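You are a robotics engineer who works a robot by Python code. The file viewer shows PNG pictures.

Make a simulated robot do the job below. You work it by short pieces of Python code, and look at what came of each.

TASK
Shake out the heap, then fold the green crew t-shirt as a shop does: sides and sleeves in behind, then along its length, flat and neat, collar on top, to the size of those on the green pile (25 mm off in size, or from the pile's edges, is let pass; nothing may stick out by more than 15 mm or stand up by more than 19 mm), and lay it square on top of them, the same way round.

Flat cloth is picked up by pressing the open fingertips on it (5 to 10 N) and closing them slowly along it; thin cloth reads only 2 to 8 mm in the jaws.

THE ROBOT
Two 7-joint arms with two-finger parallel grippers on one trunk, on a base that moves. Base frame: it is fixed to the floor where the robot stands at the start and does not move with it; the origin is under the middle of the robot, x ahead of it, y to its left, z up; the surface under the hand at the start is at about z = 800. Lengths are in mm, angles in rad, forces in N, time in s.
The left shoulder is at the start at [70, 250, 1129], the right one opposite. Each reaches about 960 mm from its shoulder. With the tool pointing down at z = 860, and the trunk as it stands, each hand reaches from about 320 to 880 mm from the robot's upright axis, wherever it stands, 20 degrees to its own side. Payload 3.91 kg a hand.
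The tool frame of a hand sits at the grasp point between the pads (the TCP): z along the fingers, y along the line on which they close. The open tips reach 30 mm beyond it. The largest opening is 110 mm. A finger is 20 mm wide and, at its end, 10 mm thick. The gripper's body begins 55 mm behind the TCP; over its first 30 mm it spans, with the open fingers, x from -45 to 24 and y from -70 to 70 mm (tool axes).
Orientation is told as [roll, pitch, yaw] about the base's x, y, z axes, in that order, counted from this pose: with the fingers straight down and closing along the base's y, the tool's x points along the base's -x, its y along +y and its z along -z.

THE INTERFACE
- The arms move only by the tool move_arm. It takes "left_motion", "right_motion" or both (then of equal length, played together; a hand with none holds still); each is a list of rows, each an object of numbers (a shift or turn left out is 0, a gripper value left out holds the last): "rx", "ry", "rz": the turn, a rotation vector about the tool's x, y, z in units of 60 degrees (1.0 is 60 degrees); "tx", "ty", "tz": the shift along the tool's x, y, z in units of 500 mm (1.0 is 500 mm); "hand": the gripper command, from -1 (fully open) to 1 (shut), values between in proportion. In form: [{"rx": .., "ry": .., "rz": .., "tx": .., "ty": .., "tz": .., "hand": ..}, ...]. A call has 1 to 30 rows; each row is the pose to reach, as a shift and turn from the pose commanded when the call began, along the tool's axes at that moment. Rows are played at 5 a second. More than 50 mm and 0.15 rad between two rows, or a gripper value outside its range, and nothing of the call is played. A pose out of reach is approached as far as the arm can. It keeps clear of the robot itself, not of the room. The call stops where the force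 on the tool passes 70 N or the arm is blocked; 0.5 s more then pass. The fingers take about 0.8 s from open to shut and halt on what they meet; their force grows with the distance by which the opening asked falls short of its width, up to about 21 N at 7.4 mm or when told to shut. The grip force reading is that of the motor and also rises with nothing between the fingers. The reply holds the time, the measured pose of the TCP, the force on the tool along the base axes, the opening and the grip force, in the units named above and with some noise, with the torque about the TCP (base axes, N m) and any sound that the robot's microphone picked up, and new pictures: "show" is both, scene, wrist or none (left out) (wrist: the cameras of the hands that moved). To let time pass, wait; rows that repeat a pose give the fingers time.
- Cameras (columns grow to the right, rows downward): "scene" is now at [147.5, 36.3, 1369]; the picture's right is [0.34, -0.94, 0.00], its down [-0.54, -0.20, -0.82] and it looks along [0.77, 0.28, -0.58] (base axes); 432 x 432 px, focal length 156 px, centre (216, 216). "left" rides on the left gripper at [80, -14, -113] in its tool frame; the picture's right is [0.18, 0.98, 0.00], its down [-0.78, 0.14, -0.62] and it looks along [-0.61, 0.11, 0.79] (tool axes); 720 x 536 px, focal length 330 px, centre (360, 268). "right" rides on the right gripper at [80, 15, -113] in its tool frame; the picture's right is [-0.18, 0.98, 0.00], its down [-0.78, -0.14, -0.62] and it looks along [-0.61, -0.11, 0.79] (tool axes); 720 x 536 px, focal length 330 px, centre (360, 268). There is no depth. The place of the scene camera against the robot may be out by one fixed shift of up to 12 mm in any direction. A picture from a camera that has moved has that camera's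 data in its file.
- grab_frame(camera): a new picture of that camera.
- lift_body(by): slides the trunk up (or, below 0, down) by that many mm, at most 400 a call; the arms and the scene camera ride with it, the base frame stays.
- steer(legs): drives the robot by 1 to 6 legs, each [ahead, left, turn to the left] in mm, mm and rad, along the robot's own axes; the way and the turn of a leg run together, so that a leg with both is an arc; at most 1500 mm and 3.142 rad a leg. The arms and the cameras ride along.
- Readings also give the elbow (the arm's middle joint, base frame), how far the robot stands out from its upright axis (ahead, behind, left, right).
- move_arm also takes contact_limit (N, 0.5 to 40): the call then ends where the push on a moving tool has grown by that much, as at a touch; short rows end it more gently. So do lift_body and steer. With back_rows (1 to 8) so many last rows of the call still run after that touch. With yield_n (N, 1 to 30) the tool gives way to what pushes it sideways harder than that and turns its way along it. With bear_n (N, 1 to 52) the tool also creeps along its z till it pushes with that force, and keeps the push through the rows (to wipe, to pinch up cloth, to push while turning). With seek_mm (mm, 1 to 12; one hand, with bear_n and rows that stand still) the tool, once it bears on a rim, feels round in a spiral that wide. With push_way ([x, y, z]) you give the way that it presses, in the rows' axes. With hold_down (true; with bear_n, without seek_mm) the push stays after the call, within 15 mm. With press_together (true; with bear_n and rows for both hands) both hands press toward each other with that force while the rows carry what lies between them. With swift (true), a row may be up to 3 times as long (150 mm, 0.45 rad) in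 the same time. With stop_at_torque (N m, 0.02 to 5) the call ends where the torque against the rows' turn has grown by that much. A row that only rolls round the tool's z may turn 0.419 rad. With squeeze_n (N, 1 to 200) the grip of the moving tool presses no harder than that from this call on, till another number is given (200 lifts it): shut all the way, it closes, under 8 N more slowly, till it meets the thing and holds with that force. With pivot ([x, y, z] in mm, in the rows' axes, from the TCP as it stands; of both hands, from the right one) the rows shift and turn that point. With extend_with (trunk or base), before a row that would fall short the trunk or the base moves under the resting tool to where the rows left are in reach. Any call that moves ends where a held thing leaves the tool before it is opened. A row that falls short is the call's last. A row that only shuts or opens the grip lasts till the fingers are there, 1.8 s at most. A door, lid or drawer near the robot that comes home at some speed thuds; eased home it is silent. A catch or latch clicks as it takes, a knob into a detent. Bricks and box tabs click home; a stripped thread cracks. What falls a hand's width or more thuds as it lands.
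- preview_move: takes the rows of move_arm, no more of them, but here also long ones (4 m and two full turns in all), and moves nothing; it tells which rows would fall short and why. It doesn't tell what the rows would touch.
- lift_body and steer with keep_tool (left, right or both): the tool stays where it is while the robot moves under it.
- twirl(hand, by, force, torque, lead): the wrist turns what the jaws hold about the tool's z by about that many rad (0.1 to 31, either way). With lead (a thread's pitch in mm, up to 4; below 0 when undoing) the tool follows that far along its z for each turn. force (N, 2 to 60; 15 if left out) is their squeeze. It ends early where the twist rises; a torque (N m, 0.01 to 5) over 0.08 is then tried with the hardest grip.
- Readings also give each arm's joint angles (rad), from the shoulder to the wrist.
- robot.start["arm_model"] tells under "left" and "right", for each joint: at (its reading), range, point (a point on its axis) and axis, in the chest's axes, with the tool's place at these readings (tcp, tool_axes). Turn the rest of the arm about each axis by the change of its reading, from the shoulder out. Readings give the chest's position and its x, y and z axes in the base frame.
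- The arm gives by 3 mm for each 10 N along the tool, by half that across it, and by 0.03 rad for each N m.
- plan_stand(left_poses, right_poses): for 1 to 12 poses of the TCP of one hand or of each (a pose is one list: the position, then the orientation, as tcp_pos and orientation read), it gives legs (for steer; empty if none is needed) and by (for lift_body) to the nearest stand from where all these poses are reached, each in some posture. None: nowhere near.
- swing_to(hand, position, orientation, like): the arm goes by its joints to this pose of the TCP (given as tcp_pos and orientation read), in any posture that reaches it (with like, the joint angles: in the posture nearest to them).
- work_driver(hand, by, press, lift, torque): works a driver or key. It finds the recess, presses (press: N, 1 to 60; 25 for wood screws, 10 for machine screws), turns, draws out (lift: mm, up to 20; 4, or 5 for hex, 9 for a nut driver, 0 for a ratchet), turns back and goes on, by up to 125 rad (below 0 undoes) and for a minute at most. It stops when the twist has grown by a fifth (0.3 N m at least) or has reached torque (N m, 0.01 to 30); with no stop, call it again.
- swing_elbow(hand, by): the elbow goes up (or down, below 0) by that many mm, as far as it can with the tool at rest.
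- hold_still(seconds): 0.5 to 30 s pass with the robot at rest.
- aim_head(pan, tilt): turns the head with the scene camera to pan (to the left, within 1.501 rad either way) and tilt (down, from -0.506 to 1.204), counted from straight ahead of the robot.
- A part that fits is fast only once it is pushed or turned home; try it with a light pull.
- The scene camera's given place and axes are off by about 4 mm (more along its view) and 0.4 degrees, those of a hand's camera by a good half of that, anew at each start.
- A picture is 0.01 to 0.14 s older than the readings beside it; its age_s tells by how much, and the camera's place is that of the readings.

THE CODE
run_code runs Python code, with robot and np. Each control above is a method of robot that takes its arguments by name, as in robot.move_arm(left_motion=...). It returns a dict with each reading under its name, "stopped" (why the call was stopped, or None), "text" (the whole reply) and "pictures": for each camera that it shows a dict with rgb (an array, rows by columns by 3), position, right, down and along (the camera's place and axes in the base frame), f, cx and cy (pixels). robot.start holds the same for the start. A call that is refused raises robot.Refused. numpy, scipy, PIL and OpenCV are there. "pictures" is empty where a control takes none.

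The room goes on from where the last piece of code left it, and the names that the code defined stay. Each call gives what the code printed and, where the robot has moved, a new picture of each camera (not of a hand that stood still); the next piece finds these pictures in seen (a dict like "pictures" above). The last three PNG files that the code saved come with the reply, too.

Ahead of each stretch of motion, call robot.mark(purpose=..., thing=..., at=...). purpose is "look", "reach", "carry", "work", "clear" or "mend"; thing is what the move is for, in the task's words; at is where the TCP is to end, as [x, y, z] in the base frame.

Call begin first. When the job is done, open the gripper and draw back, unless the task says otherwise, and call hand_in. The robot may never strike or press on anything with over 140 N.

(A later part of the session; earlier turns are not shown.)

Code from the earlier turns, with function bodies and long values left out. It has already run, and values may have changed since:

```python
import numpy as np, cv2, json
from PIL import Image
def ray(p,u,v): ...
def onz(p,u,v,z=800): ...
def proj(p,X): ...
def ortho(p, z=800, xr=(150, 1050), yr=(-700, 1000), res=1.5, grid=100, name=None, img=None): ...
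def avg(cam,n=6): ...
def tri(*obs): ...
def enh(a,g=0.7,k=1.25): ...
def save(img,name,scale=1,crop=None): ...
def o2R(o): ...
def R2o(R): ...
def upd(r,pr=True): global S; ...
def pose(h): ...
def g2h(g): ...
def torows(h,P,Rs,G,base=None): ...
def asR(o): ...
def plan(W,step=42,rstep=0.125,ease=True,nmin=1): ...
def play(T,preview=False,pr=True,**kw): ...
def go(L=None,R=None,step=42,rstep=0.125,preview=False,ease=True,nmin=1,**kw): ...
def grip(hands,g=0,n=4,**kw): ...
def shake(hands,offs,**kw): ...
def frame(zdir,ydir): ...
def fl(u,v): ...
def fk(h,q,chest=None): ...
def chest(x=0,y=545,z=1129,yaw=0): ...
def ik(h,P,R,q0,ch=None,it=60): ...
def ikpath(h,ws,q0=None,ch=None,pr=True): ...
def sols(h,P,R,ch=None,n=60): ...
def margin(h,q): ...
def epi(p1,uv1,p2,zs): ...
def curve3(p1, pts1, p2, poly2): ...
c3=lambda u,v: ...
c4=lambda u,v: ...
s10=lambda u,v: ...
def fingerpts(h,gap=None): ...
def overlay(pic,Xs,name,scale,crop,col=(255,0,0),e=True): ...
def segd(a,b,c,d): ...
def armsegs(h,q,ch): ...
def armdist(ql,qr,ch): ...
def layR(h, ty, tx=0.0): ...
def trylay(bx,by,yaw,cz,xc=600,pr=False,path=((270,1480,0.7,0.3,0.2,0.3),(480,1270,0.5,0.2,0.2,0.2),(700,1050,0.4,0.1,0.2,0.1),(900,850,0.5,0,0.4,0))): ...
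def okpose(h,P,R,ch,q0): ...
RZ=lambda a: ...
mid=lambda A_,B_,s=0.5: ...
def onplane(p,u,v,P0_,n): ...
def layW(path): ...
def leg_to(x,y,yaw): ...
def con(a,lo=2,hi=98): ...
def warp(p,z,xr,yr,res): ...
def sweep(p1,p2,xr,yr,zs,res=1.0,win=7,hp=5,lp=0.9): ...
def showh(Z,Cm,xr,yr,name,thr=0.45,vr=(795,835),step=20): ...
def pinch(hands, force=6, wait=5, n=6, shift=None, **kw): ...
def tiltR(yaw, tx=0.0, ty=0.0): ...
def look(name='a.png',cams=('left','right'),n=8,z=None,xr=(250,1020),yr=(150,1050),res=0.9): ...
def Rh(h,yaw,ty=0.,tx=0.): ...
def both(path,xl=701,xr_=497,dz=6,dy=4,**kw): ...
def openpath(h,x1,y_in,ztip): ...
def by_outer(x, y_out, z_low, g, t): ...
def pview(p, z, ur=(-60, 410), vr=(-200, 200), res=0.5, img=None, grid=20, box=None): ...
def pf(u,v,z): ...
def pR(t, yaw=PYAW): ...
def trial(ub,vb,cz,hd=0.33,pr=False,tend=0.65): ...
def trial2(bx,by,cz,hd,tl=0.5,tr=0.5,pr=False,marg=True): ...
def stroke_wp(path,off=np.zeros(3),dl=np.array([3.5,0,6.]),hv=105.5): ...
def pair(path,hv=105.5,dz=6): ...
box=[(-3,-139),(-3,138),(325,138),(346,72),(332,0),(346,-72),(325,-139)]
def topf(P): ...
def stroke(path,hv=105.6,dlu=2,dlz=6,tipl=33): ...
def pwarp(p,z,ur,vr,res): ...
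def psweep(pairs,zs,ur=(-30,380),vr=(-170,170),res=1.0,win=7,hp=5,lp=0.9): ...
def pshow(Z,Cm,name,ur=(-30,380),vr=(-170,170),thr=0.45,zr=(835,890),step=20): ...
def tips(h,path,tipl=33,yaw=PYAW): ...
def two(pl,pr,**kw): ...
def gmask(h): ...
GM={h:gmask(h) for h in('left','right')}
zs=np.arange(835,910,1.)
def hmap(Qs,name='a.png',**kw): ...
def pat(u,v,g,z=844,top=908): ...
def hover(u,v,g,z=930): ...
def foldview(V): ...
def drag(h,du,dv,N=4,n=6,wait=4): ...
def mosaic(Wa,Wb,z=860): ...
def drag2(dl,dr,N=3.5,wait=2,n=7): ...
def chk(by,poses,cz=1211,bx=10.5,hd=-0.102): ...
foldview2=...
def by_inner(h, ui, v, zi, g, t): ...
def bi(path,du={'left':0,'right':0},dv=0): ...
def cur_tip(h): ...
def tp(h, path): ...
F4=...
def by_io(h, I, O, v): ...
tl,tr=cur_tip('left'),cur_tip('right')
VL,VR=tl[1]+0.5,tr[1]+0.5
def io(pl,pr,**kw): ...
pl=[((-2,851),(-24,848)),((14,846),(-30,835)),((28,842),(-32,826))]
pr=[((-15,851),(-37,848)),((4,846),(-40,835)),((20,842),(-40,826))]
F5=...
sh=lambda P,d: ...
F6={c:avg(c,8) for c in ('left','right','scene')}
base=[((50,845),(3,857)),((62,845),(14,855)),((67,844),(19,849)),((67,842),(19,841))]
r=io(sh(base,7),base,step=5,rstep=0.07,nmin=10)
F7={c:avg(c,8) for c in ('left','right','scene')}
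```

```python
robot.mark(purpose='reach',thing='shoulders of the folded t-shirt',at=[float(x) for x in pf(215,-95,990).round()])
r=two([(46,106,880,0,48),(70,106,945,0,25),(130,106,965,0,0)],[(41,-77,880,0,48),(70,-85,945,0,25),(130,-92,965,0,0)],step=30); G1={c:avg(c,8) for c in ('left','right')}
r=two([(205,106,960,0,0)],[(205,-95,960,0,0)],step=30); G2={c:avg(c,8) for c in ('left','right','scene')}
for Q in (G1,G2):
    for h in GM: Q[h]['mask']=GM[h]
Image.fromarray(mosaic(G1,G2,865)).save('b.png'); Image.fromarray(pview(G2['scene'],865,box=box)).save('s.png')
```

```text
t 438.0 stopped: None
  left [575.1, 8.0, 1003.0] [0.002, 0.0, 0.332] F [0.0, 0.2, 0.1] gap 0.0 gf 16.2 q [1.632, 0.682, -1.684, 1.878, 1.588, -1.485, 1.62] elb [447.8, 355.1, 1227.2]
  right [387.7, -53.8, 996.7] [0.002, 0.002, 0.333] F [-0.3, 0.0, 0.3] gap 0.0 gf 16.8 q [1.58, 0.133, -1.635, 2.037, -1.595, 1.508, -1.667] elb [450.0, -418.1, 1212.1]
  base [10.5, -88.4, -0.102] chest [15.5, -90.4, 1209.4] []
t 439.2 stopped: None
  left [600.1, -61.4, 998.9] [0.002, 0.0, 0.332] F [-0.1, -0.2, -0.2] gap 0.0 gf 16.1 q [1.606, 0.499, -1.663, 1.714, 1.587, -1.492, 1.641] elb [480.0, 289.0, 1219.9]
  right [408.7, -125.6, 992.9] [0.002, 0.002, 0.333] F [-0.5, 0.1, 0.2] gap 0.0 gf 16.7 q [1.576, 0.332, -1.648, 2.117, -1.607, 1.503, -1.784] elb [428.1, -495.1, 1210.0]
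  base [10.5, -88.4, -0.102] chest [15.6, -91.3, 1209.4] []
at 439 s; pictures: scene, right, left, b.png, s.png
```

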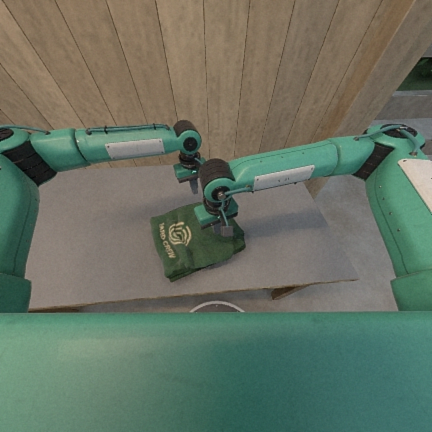

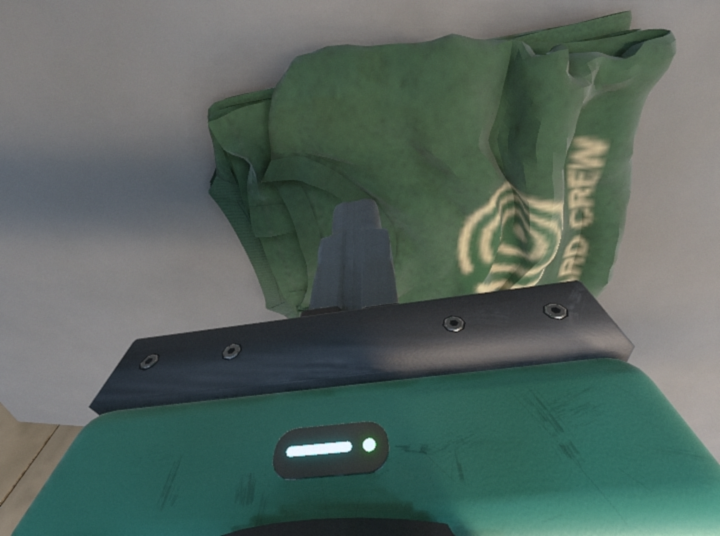

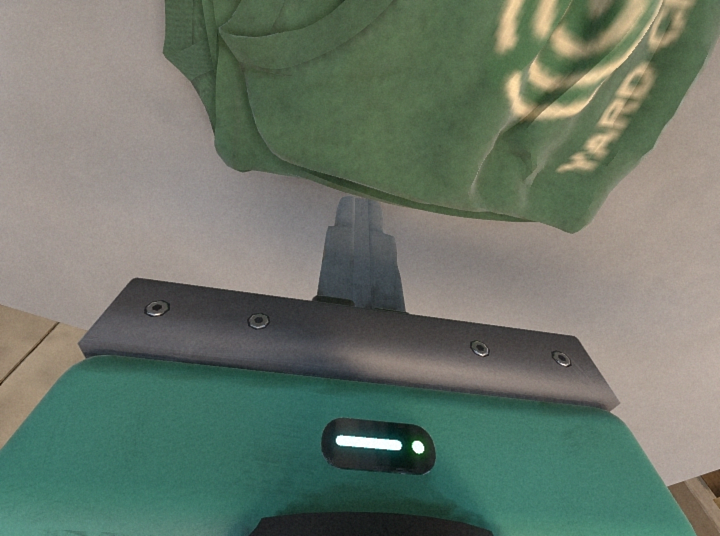

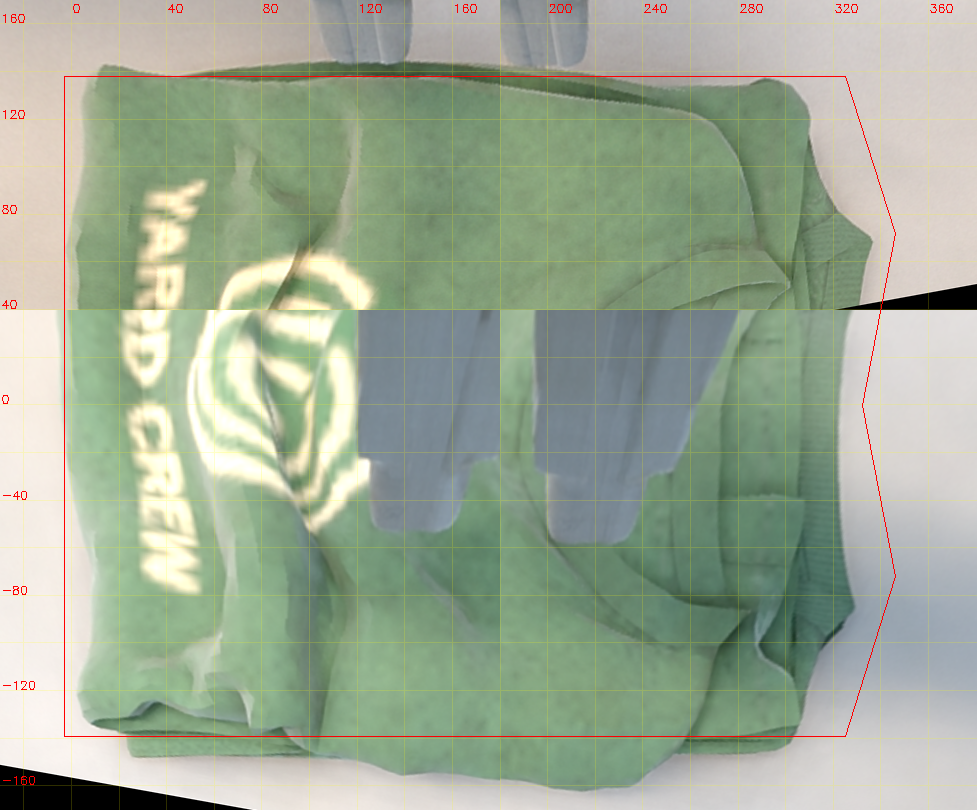

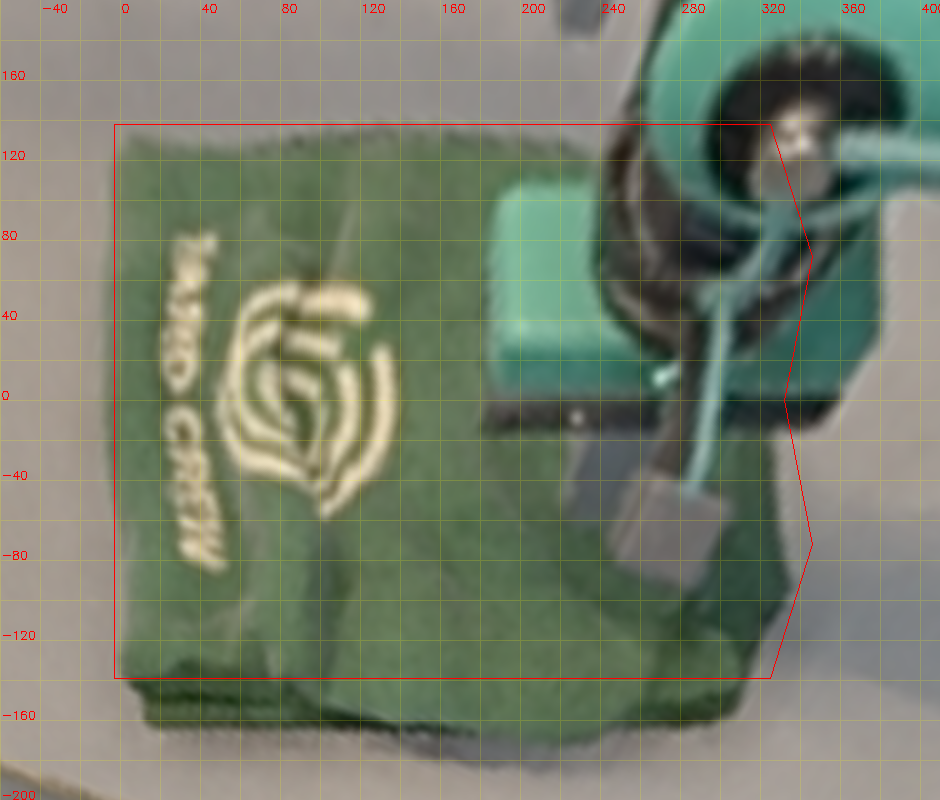

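```python
robot.mark(purpose='mend',thing='top half of the folded t-shirt',at=[float(x) for x in pf(270,-112,880).round()])
r=two([(238,92,895,0,0),(243,90,851,0,0)],[(228,-122,895,0,0),(231,-124,851,0,0)],step=26)
r=drag2((32,13),(37,13),N=2.5,wait=2,n=8)
G3={c:avg(c,8) for c in ('left','right','scene')}
def collarview(V,zl=864,zr=858,ur=(190,380)):
    kw=dict(box=box,ur=ur,res=0.34)
    return np.vstack([pview(V['left'],zl,img=enh(V['left']['rgb'],0.7,1.4),vr=(20,165),**kw),pview(V['right'],zr,img=enh(V['right']['rgb'],0.6,1.5),vr=(-175,-50),**kw)])
Image.fromarray(collarview(G3)).save('a.png'); Image.fromarray(pview(G3['scene'],862,box=box)).save('s.png')
```

```text
t 441.6 stopped: None
  left [597.0, -102.2, 890.2] [0.002, 0.0, 0.332] F [-0.3, 0.0, 0.9] gap 0.0 gf 16.0 q [1.464, 0.38, -1.761, 1.604, 1.457, -1.347, 1.674] elb [491.0, 244.2, 1166.8]
  right [389.5, -158.5, 883.8] [0.002, 0.002, 0.325] F [-0.4, -0.3, 0.2] gap 0.0 gf 16.5 q [1.41, 0.403, -1.819, 2.147, -1.871, 1.396, -1.773] elb [411.0, -521.0, 1145.9]
  base [10.5, -88.5, -0.102] chest [15.5, -91.6, 1210.8] []
t 444.1 stopped: None
  left [618.7, -128.4, 884.0] [0.003, 0.0, 0.332] F [-0.6, 0.7, 0.5] gap 0.0 gf 16.2 q [1.447, 0.302, -1.747, 1.477, 1.468, -1.351, 1.625] elb [497.0, 213.1, 1159.9]
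  right [414.8, -188.8, 876.0] [0.002, 0.002, 0.325] F [-0.6, -0.3, 0.1] gap 0.0 gf 16.9 q [1.414, 0.483, -1.829, 2.114, -1.868, 1.365, -1.883] elb [396.0, -550.0, 1149.0]
  base [10.5, -88.4, -0.102] chest [15.5, -91.8, 1210.8] []
[276.6 102.6 884. ] [ 267.6 -109.9  876. ]
at 444 s; pictures: scene, right, left, a.png, s.png
```

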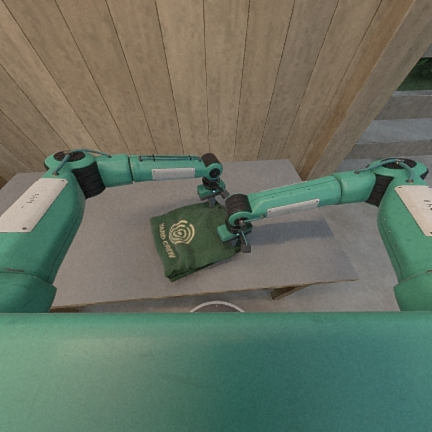

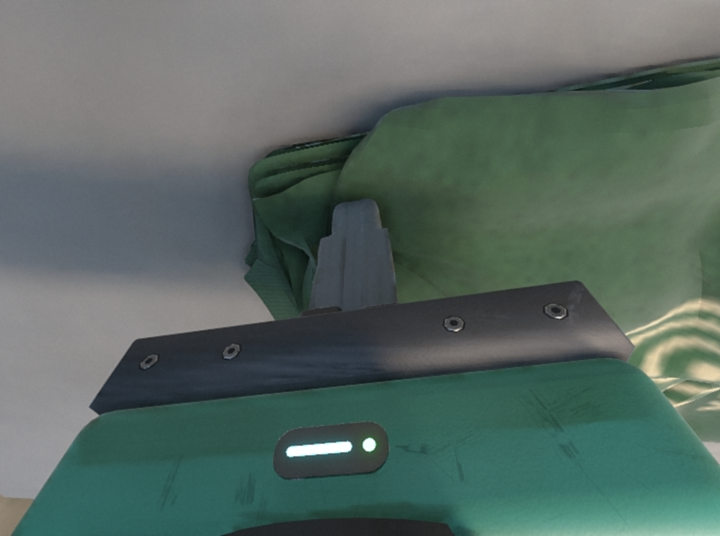

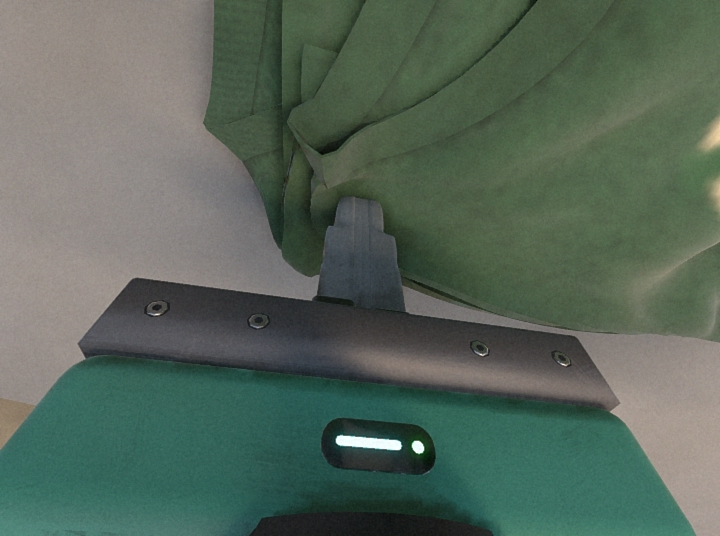

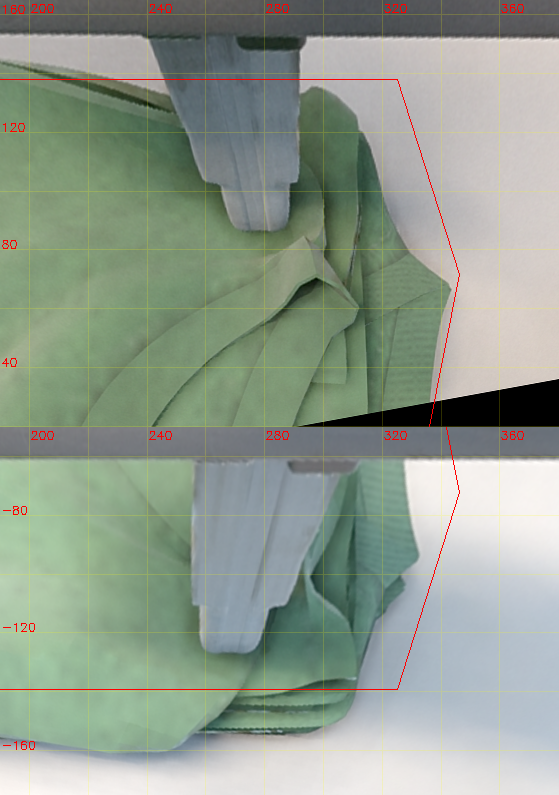

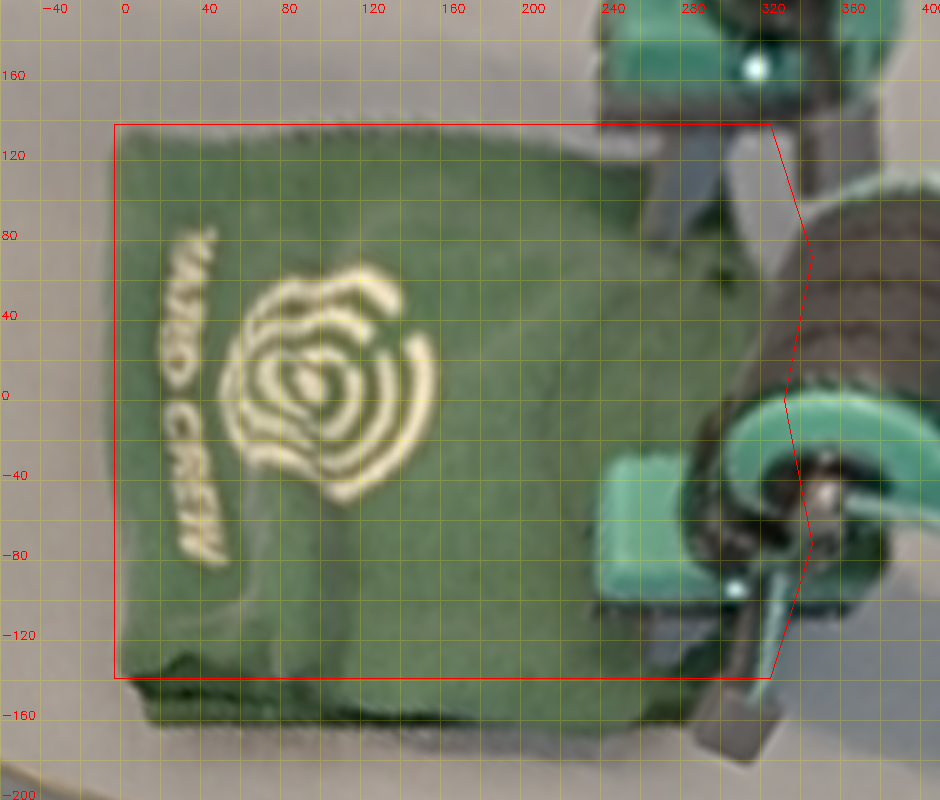

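```python
robot.mark(purpose='mend',thing='top half of the folded t-shirt',at=[float(x) for x in pf(275,-112,870).round()])
r=two([(273,103,872,0,0),(262,102,884,0,0),(252,101,872,0,0),(252,101,848,0,0)],[(266,-110,872,0,0),(252,-115,884,0,0),(240,-120,872,0,0),(240,-120,848,0,0)],step=18)
r=drag2((26,6),(34,9),N=4.5,wait=4,n=10)
G4={c:avg(c,8) for c in ('left','right','scene')}
Image.fromarray(np.hstack([collarview(G3),collarview(G4)])[:,:]).save('a.png'); Image.fromarray(pview(G4['scene'],862,box=box)).save('s.png')
```

```text
t 446.2 stopped: None
  left [610.9, -107.6, 887.5] [0.002, 0.0, 0.332] F [0.2, 0.1, 1.2] gap 0.0 gf 16.7 q [1.457, 0.358, -1.754, 1.545, 1.464, -1.347, 1.639] elb [493.0, 235.1, 1164.2]
  right [395.3, -166.0, 880.7] [-0.002, -0.005, 0.333] F [-0.3, 0.0, 0.3] gap 0.0 gf 16.5 q [1.408, 0.424, -1.824, 2.143, -1.883, 1.389, -1.803] elb [407.0, -527.9, 1146.0]
  base [10.5, -88.4, -0.102] chest [15.4, -91.6, 1210.5] []
t 449.5 stopped: None
  left [624.5, -130.0, 878.6] [0.003, 0.0, 0.332] F [-0.9, 1.3, 1.8] gap 0.0 gf 15.9 q [1.438, 0.29, -1.745, 1.445, 1.464, -1.347, 1.609] elb [497.1, 208.8, 1156.1]
  right [414.4, -195.1, 868.4] [0.0, -0.005, 0.333] F [-0.8, 0.9, 2.0] gap 0.0 gf 16.6 q [1.403, 0.499, -1.841, 2.117, -1.892, 1.353, -1.899] elb [392.0, -554.8, 1146.0]
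  base [10.5, -88.4, -0.102] chest [15.2, -91.7, 1210.5] []
[280.  107.6 878.6] [ 273.5 -112.3  868.4]
at 452 s; pictures: scene, right, left, a.png, s.png
```

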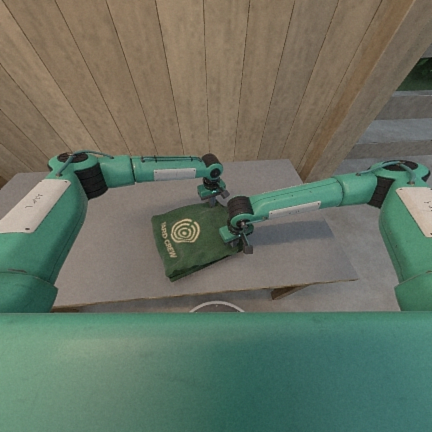

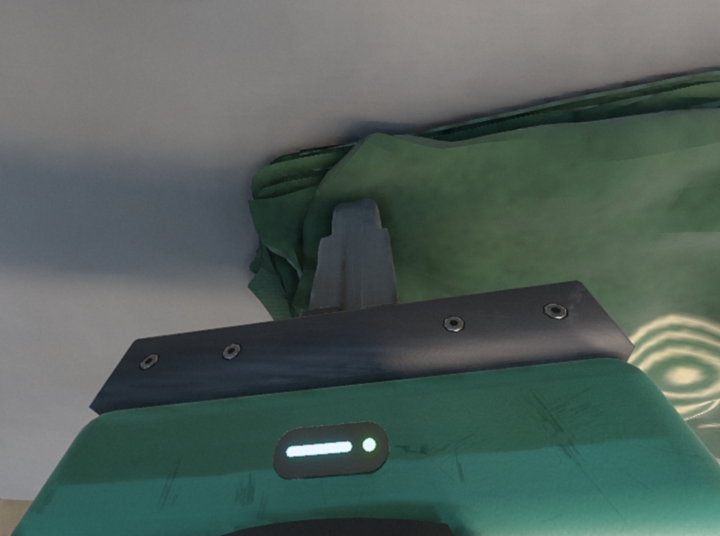

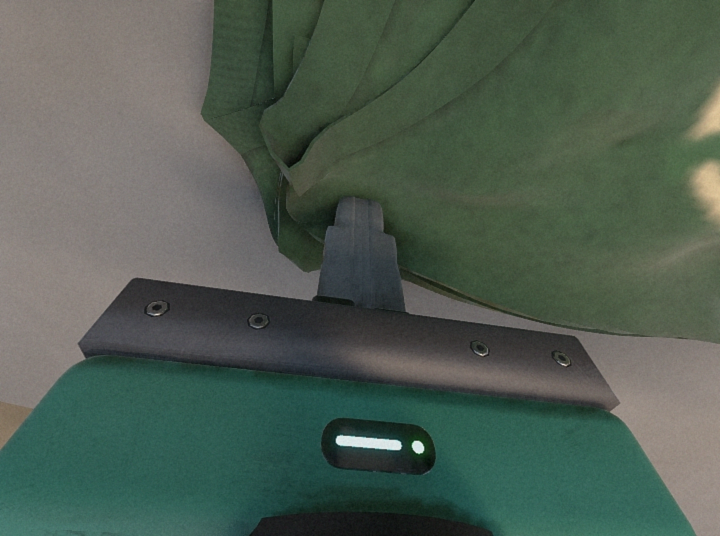

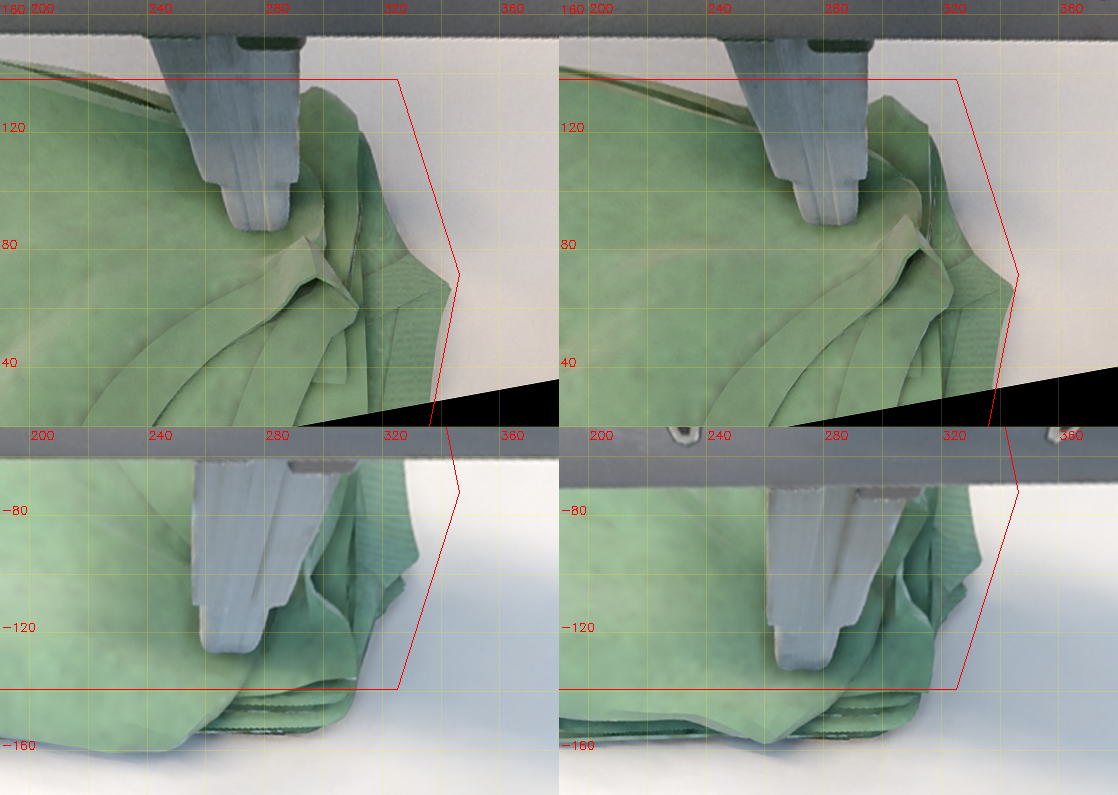

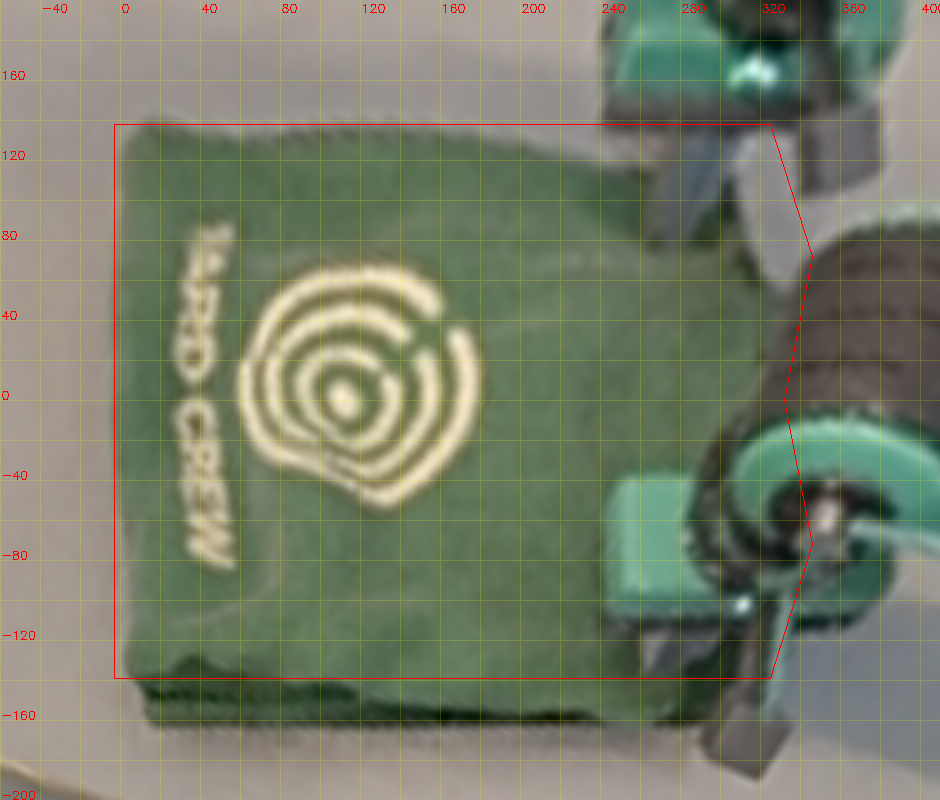

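```python
robot.mark(purpose='mend',thing='top half of the folded t-shirt',at=[float(x) for x in pf(293,-108,869).round()])
r=drag2((18,4),(20,5),N=4.5,wait=1,n=8)
G5={c:avg(c,6) for c in ('left','right')}
robot.mark(purpose='reach',thing='fold of the t-shirt',at=[float(x) for x in pf(110,-90,1018).round()])
r=two([(296,112,885,0,0),(285,111,950,0,0),(260,110,985,0,0)],[(293,-107,885,0,0),(285,-98,950,0,0),(260,-90,985,0,0)],step=32); W1={c:avg(c,10) for c in ('left','right')}
r=two([(185,110,985,0,0)],[(185,-90,985,0,0)],step=32); W2={c:avg(c,10) for c in ('left','right')}
r=two([(110,110,985,0,0)],[(110,-90,985,0,0)],step=32); W3={c:avg(c,10) for c in ('left','right')}
for Q in (W1,W2,W3):
    for h in GM: Q[h]['mask']=GM[h]
Z,C=hmap([W1,W2,W3]); Image.fromarray(mosaic(W3,W1)).save('b.png')
```

```text
t 454.2 stopped: None
  left [634.2, -145.7, 874.6] [0.005, 0.0, 0.331] F [-1.4, 2.0, 2.8] gap 0.0 gf 15.9 q [1.426, 0.243, -1.737, 1.374, 1.466, -1.351, 1.583] elb [499.1, 190.0, 1150.9]
  right [425.6, -211.8, 865.2] [0.002, -0.005, 0.336] F [-1.8, 1.8, 3.4] gap 0.0 gf 16.7 q [1.407, 0.541, -1.845, 2.1, -1.888, 1.337, -1.957] elb [383.0, -569.0, 1148.0]
  base [10.5, -88.4, -0.102] chest [14.8, -91.6, 1210.5] []
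[298.  111.7 874.6] [ 292.9 -107.1  865.2]
t 457.2 stopped: None
  left [620.3, -111.8, 1022.6] [-0.009, -0.003, 0.332] F [-0.4, -0.4, -0.7] gap 0.0 gf 16.4 q [1.621, 0.374, -1.625, 1.574, 1.609, -1.524, 1.627] elb [494.0, 240.9, 1227.8]
  right [432.2, -175.6, 1017.1] [-0.007, 0.0, 0.325] F [0.1, -0.3, 0.1] gap 0.0 gf 16.2 q [1.63, 0.463, -1.635, 2.129, -1.552, 1.518, -1.901] elb [404.9, -543.1, 1231.0]
  base [10.5, -88.4, -0.102] chest [15.9, -92.0, 1210.4] []
t 458.5 stopped: None
  left [596.2, -40.6, 1024.0] [0.003, -0.002, 0.321] F [0.0, 0.2, -0.1] gap 0.0 gf 16.5 q [1.621, 0.555, -1.623, 1.756, 1.604, -1.541, 1.62] elb [471.9, 309.0, 1228.1]
  right [406.4, -103.5, 1018.3] [0.0, -0.002, 0.325] F [-0.3, 0.0, -0.1] gap 0.0 gf 16.4 q [1.632, 0.271, -1.628, 2.089, -1.546, 1.504, -1.747] elb [436.1, -472.0, 1233.9]
  base [10.5, -88.5, -0.102] chest [15.6, -91.4, 1210.6] []
t 460.3 stopped: None
  left [572.4, 30.1, 1024.0] [0.002, 0.0, 0.332] F [0.0, 0.2, 0.1] gap 0.0 gf 16.7 q [1.642, 0.742, -1.639, 1.908, 1.609, -1.536, 1.592] elb [436.0, 375.1, 1228.9]
  right [382.4, -33.6, 1018.3] [0.002, -0.002, 0.333] F [-0.3, -0.2, 0.0] gap 0.0 gf 16.3 q [1.63, 0.079, -1.614, 2.007, -1.539, 1.508, -1.646] elb [453.0, -397.0, 1232.1]
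  base [10.5, -88.5, -0.102] chest [15.5, -90.4, 1208.3] []
at 460 s; pictures: scene, right, left, a.png, b.png
```

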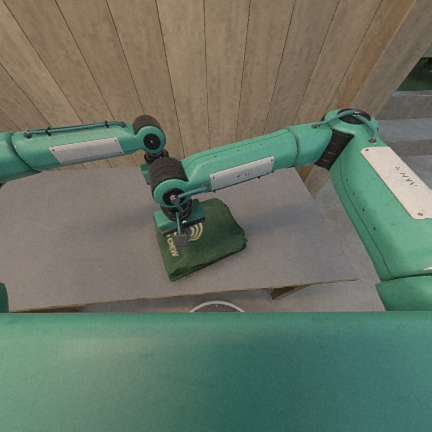

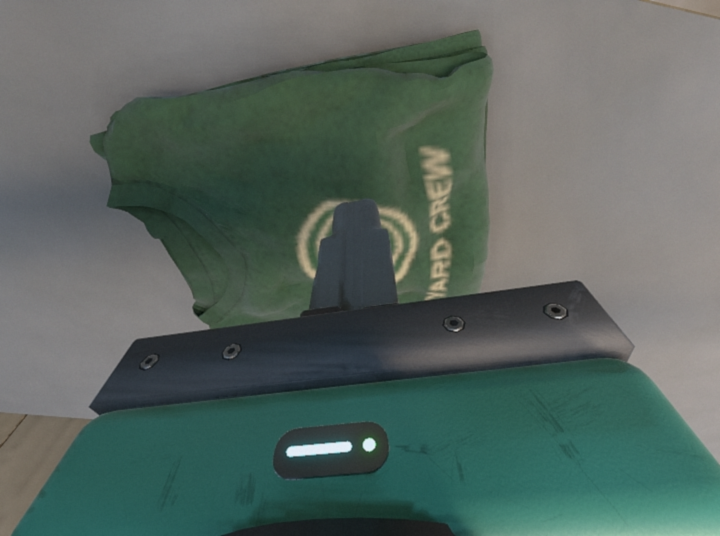

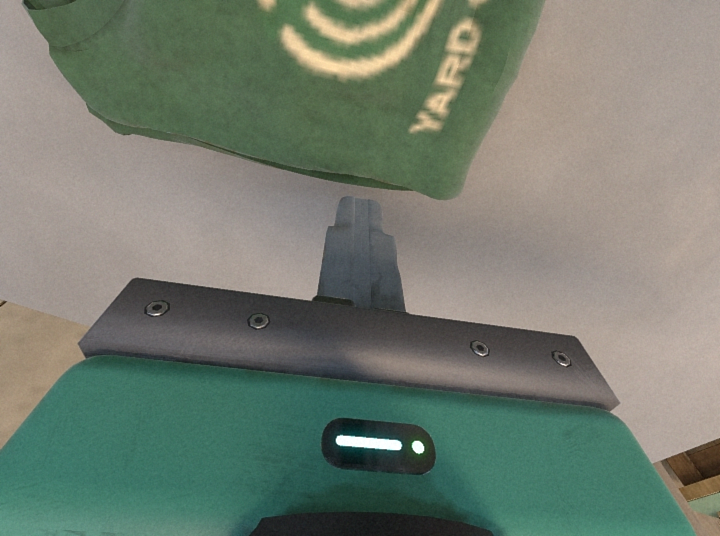

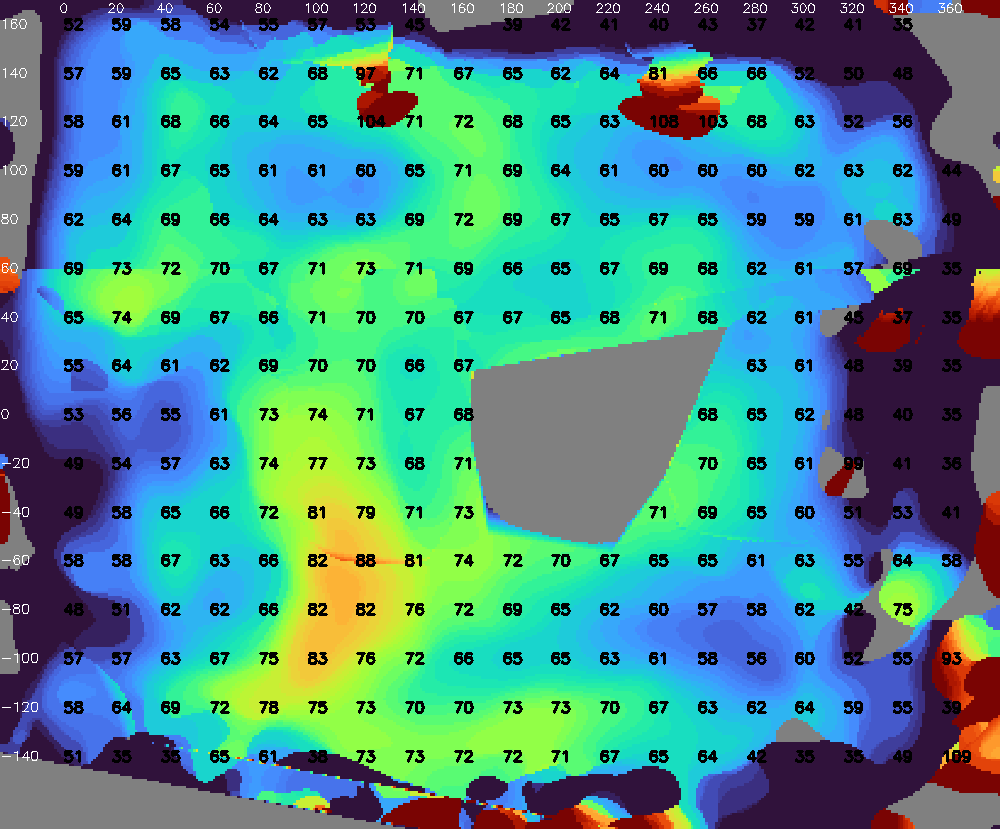

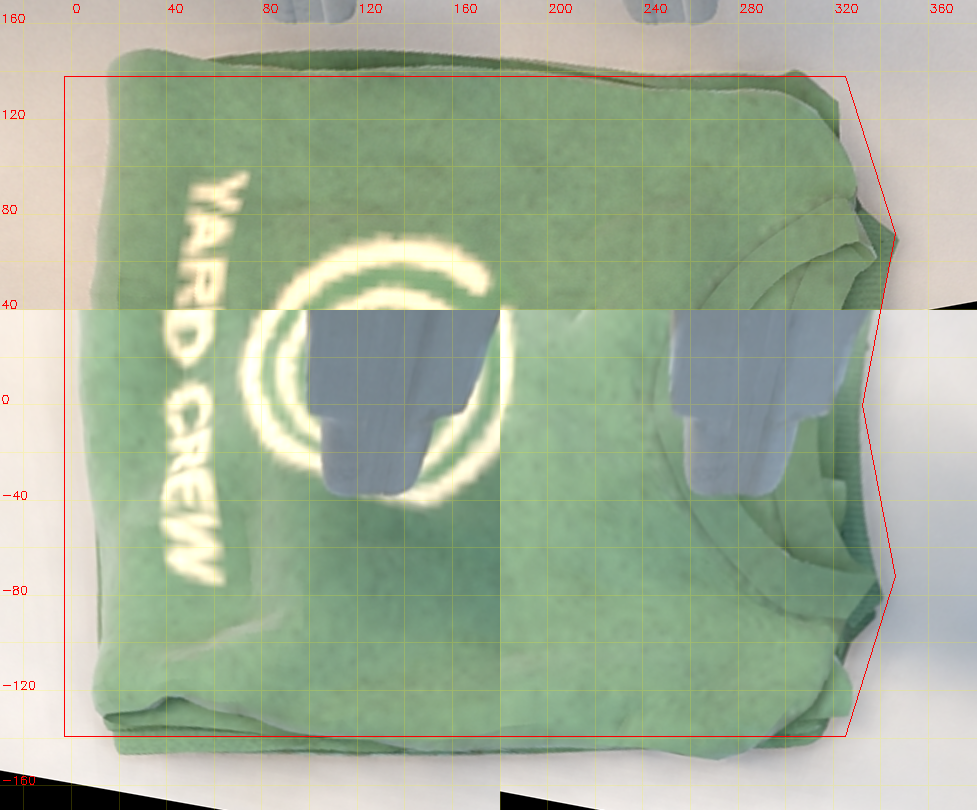

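```python
robot.mark(purpose='work',thing='pat the folded t-shirt flat',at=[float(x) for x in pf(109,-74,874).round()])
r=go(R=tips('right',[(109,-78,910,0,12),(109,-74,862,0,14)]),step=28)
r=go(R=tips('right',[(109,-74,841,0,14)]),step=3.5,ease=False,contact_limit=4.5)
robot.mark(purpose='clear',thing='folded green crew t-shirt',at=[float(x) for x in pf(185,-75,1033).round()])
r=go(R=tips('right',[(109,-74,900,0,14),(95,-75,1000,0,0)]),step=32); Z1=avg('right',10)
r=go(R=tips('right',[(185,-75,1000,0,0)]),step=32); Z2=avg('right',10)
for p in (Z1,Z2): p['mask']=GM['right']
Zr,Cr=psweep([(Z1,Z2)],zs); pshow(Zr,Cr,'a.png',zr=(850,900))
Image.fromarray(pview(Z2,862,box=box,img=enh(Z2['rgb'],0.7,1.5),ur=(-30,380),vr=(-170,170),res=0.42)).save('b.png')
```

```text
t 462.0 stopped: None
  left [572.3, 30.0, 1024.0] [0.002, 0.0, 0.332] F [0.1, 0.3, 0.0] gap 0.0 gf 16.7 q [1.642, 0.742, -1.639, 1.908, 1.609, -1.536, 1.592] elb [436.0, 375.1, 1228.9]
  right [396.5, -27.7, 894.4] [0.002, 0.011, 0.335] F [-0.3, -0.2, 0.7] gap 14.0 gf 0.1 q [1.459, 0.052, -1.805, 1.902, -1.752, 1.382, -1.695] elb [450.9, -387.2, 1158.9]
  base [10.5, -88.5, -0.102] chest [15.5, -90.4, 1208.4] []
t 464.3 stopped: stopped in row 6 (right hand): the force on the tool changed by as much as was asked; the commanded pose now lies on the row's line, as far along as the tool got
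  left [572.3, 30.1, 1023.9] [0.002, 0.0, 0.332] F [0.0, 0.2, 0.1] gap 0.0 gf 16.3 q [1.641, 0.742, -1.639, 1.908, 1.609, -1.536, 1.592] elb [436.0, 375.1, 1228.9]
  right [397.6, -26.3, 877.1] [-0.005, -0.004, 0.326] F [-0.9, -0.9, 3.3] gap 14.0 gf 0.1 q [1.436, 0.044, -1.833, 1.885, -1.794, 1.367, -1.681] elb [450.0, -383.0, 1150.0]
  base [10.5, -88.5, -0.102] chest [15.2, -90.4, 1208.3] []
clock: 464.3
left_tcp_pos: [572.3, 30.1, 1023.9]
left_orientation: [0.002, 0.0, 0.332]
left_ft_force: [0.0, 0.2, 0.1]
left_torque: [-0.02, -0.01, 0.02]
left_finger_gap: 0.0
left_grasp_force: 16.3
left_joint angles: [1.641, 0.742, -1.639, 1.908, 1.609, -1.536, 1.592]
left_elbow: [436.0, 375.1, 1228.9]
right_tcp_pos: [397.6, -26.3, 877.1]
right_orientation: [-0.005, -0.004, 0.326]
right_ft_force: [-0.9, -0.9, 3.3]
right_torque: [0.04, -0.05, 0.01]
right_finger_gap: 14.0
right_grasp_force: 0.1
right_joint angles: [1.436, 0.044, -1.833, 1.885, -1.794, 1.367, -1.681]
right_elbow: [450.0, -383.0, 11
t 466.2 stopped: None
  left [572.4, 30.1, 1023.9] [0.002, 0.0, 0.332] F [-0.1, 0.0, 0.1] gap 0.0 gf 16.2 q [1.642, 0.74, -1.639, 1.908, 1.609, -1.536, 1.592] elb [436.0, 375.1, 1228.9]
  right [391.7, -15.3, 1031.4] [0.005, 0.002, 0.331] F [-0.1, 0.2, -0.1] gap 0.0 gf 15.6 q [1.639, 0.038, -1.585, 1.943, -1.513, 1.531, -1.669] elb [453.9, -380.8, 1235.9]
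  base [10.5, -88.5, -0.102] chest [15.5, -90.3, 1208.3] []
t 467.4 stopped: None
  left [572.3, 30.1, 1024.0] [0.002, 0.0, 0.332] F [0.1, 0.1, 0.0] gap 0.0 gf 17.1 q [1.642, 0.742, -1.639, 1.908, 1.609, -1.536, 1.592] elb [435.2, 374.9, 1229.1]
  right [421.2, -99.4, 1033.3] [-0.005, -0.002, 0.332] F [0.0, -0.1, -0.2] gap 0.0 gf 16.3 q [1.639, 0.264, -1.588, 2.042, -1.518, 1.546, -1.792] elb [436.1, -468.8, 1234.9]
  base [10.5, -88.4, -0.102] chest [15.5, -90.6, 1208.3] []
at 467 s; pictures: scene, right, a.png, b.png
```

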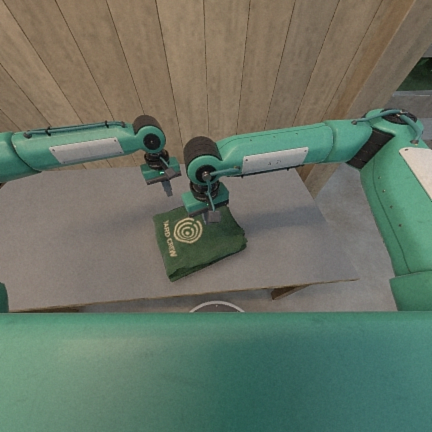

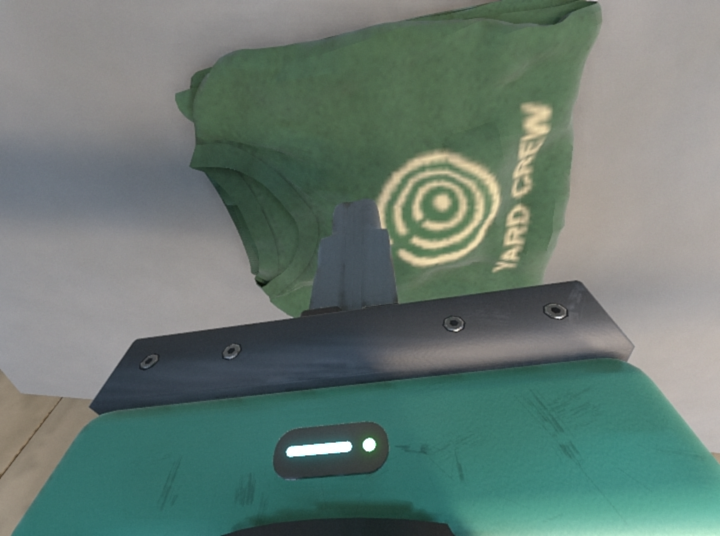

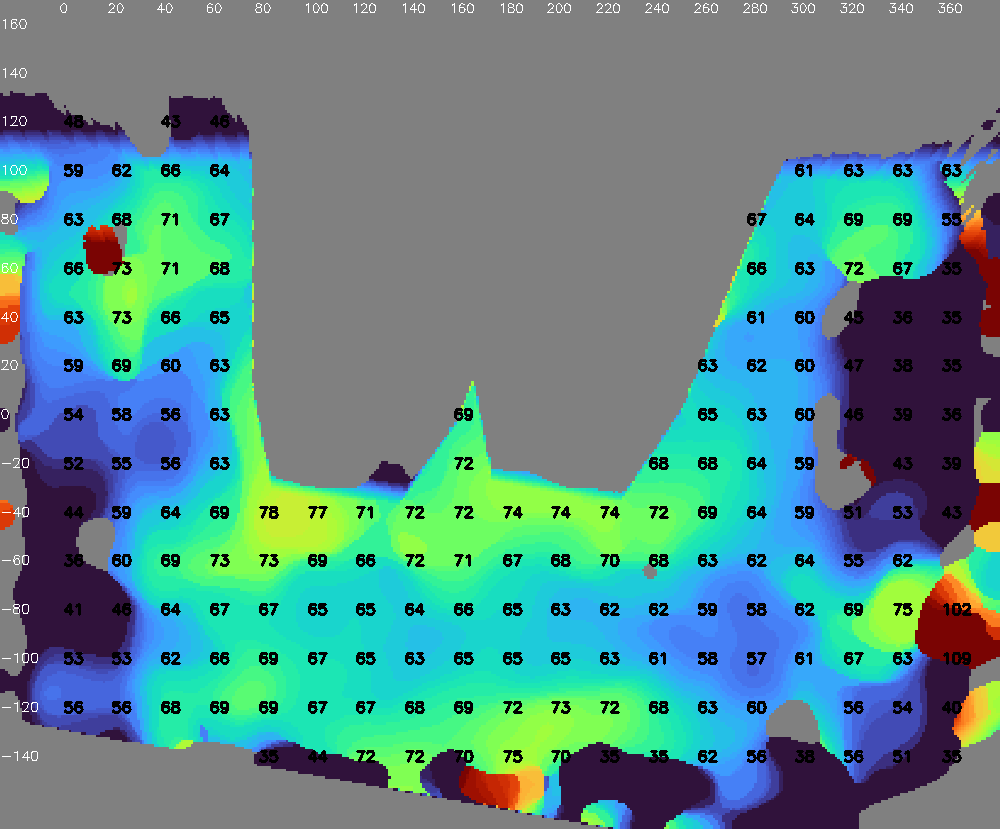

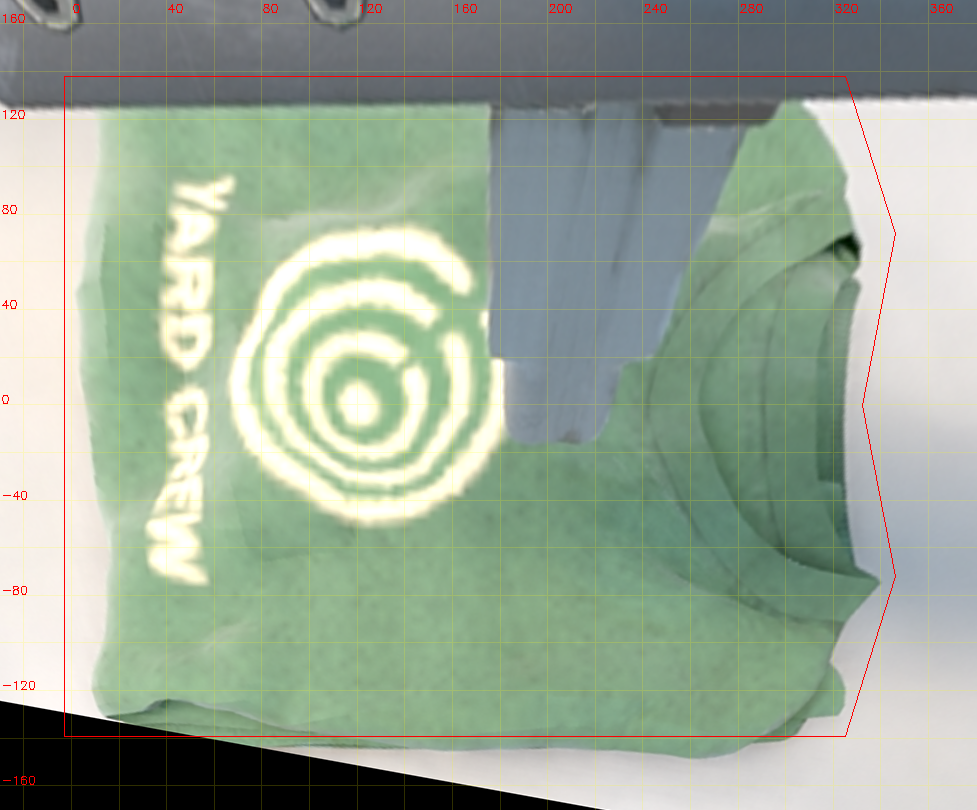

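```python
robot.mark(purpose='work',thing='smooth the folded t-shirt along its length',at=[float(x) for x in pf(290,104,870).round()])
PL=[(50,104,940,0,0),(27,100,885,0,0),(26,100,846,0,0)]
PR=[(255,70,955,0,0),(270,104,890,0,0),(271,104,848,0,0)]
r=two(PL,PR,step=32,preview=True)
if 'every row' in r['text']:
    r=two(PL,PR,step=32); K0={c:avg(c,6) for c in ('left','right')}
    r=drag2((-11,-2),(20,3),N=4.5,wait=4,n=8); K1={c:avg(c,6) for c in ('left','right','scene')}
    kw=dict(box=box,vr=(20,165),res=0.3)
    Image.fromarray(np.vstack([np.hstack([pview(V['left'],856,img=enh(V['left']['rgb'],0.7,1.4),ur=(-30,110),**kw),pview(V['right'],856,img=enh(V['right']['rgb'],0.7,1.5),ur=(220,370),**kw)]) for V in (K0,K1)])).save('a.png')
```

```text
11 rows; every row is in reach
t 470.0 stopped: None
  left [535.4, 105.6, 885.4] [0.002, -0.002, 0.332] F [-0.4, 0.1, 0.9] gap 0.0 gf 16.6 q [1.4, 0.927, -1.742, 2.0, 1.339, -1.339, 1.539] elb [385.1, 433.0, 1168.1]
  right [617.9, -122.2, 880.6] [0.002, -0.003, 0.333] F [-0.7, -0.2, 0.3] gap 0.0 gf 15.9 q [1.41, 0.194, -1.716, 1.393, -1.702, 1.367, -2.347] elb [439.0, -442.2, 1149.1]
  base [10.5, -88.5, -0.102] chest [15.5, -90.4, 1214.7] []
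t 474.1 stopped: None
  left [530.2, 115.7, 876.8] [0.002, -0.002, 0.332] F [0.6, -0.7, 1.3] gap 0.0 gf 16.2 q [1.382, 0.951, -1.747, 2.009, 1.319, -1.323, 1.529] elb [377.0, 439.8, 1165.1]
  right [626.8, -139.6, 869.9] [0.004, -0.003, 0.333] F [-1.1, 1.4, 2.5] gap 0.0 gf 15.7 q [1.398, 0.216, -1.721, 1.372, -1.705, 1.349, -2.389] elb [436.0, -450.9, 1144.0]
  base [10.5, -88.4, -0.102] chest [15.4, -90.4, 1214.7] []
[ 17.   98.  876.8] [289.8 106.6 869.9]
at 476 s; pictures: scene, right, left, a.png
```

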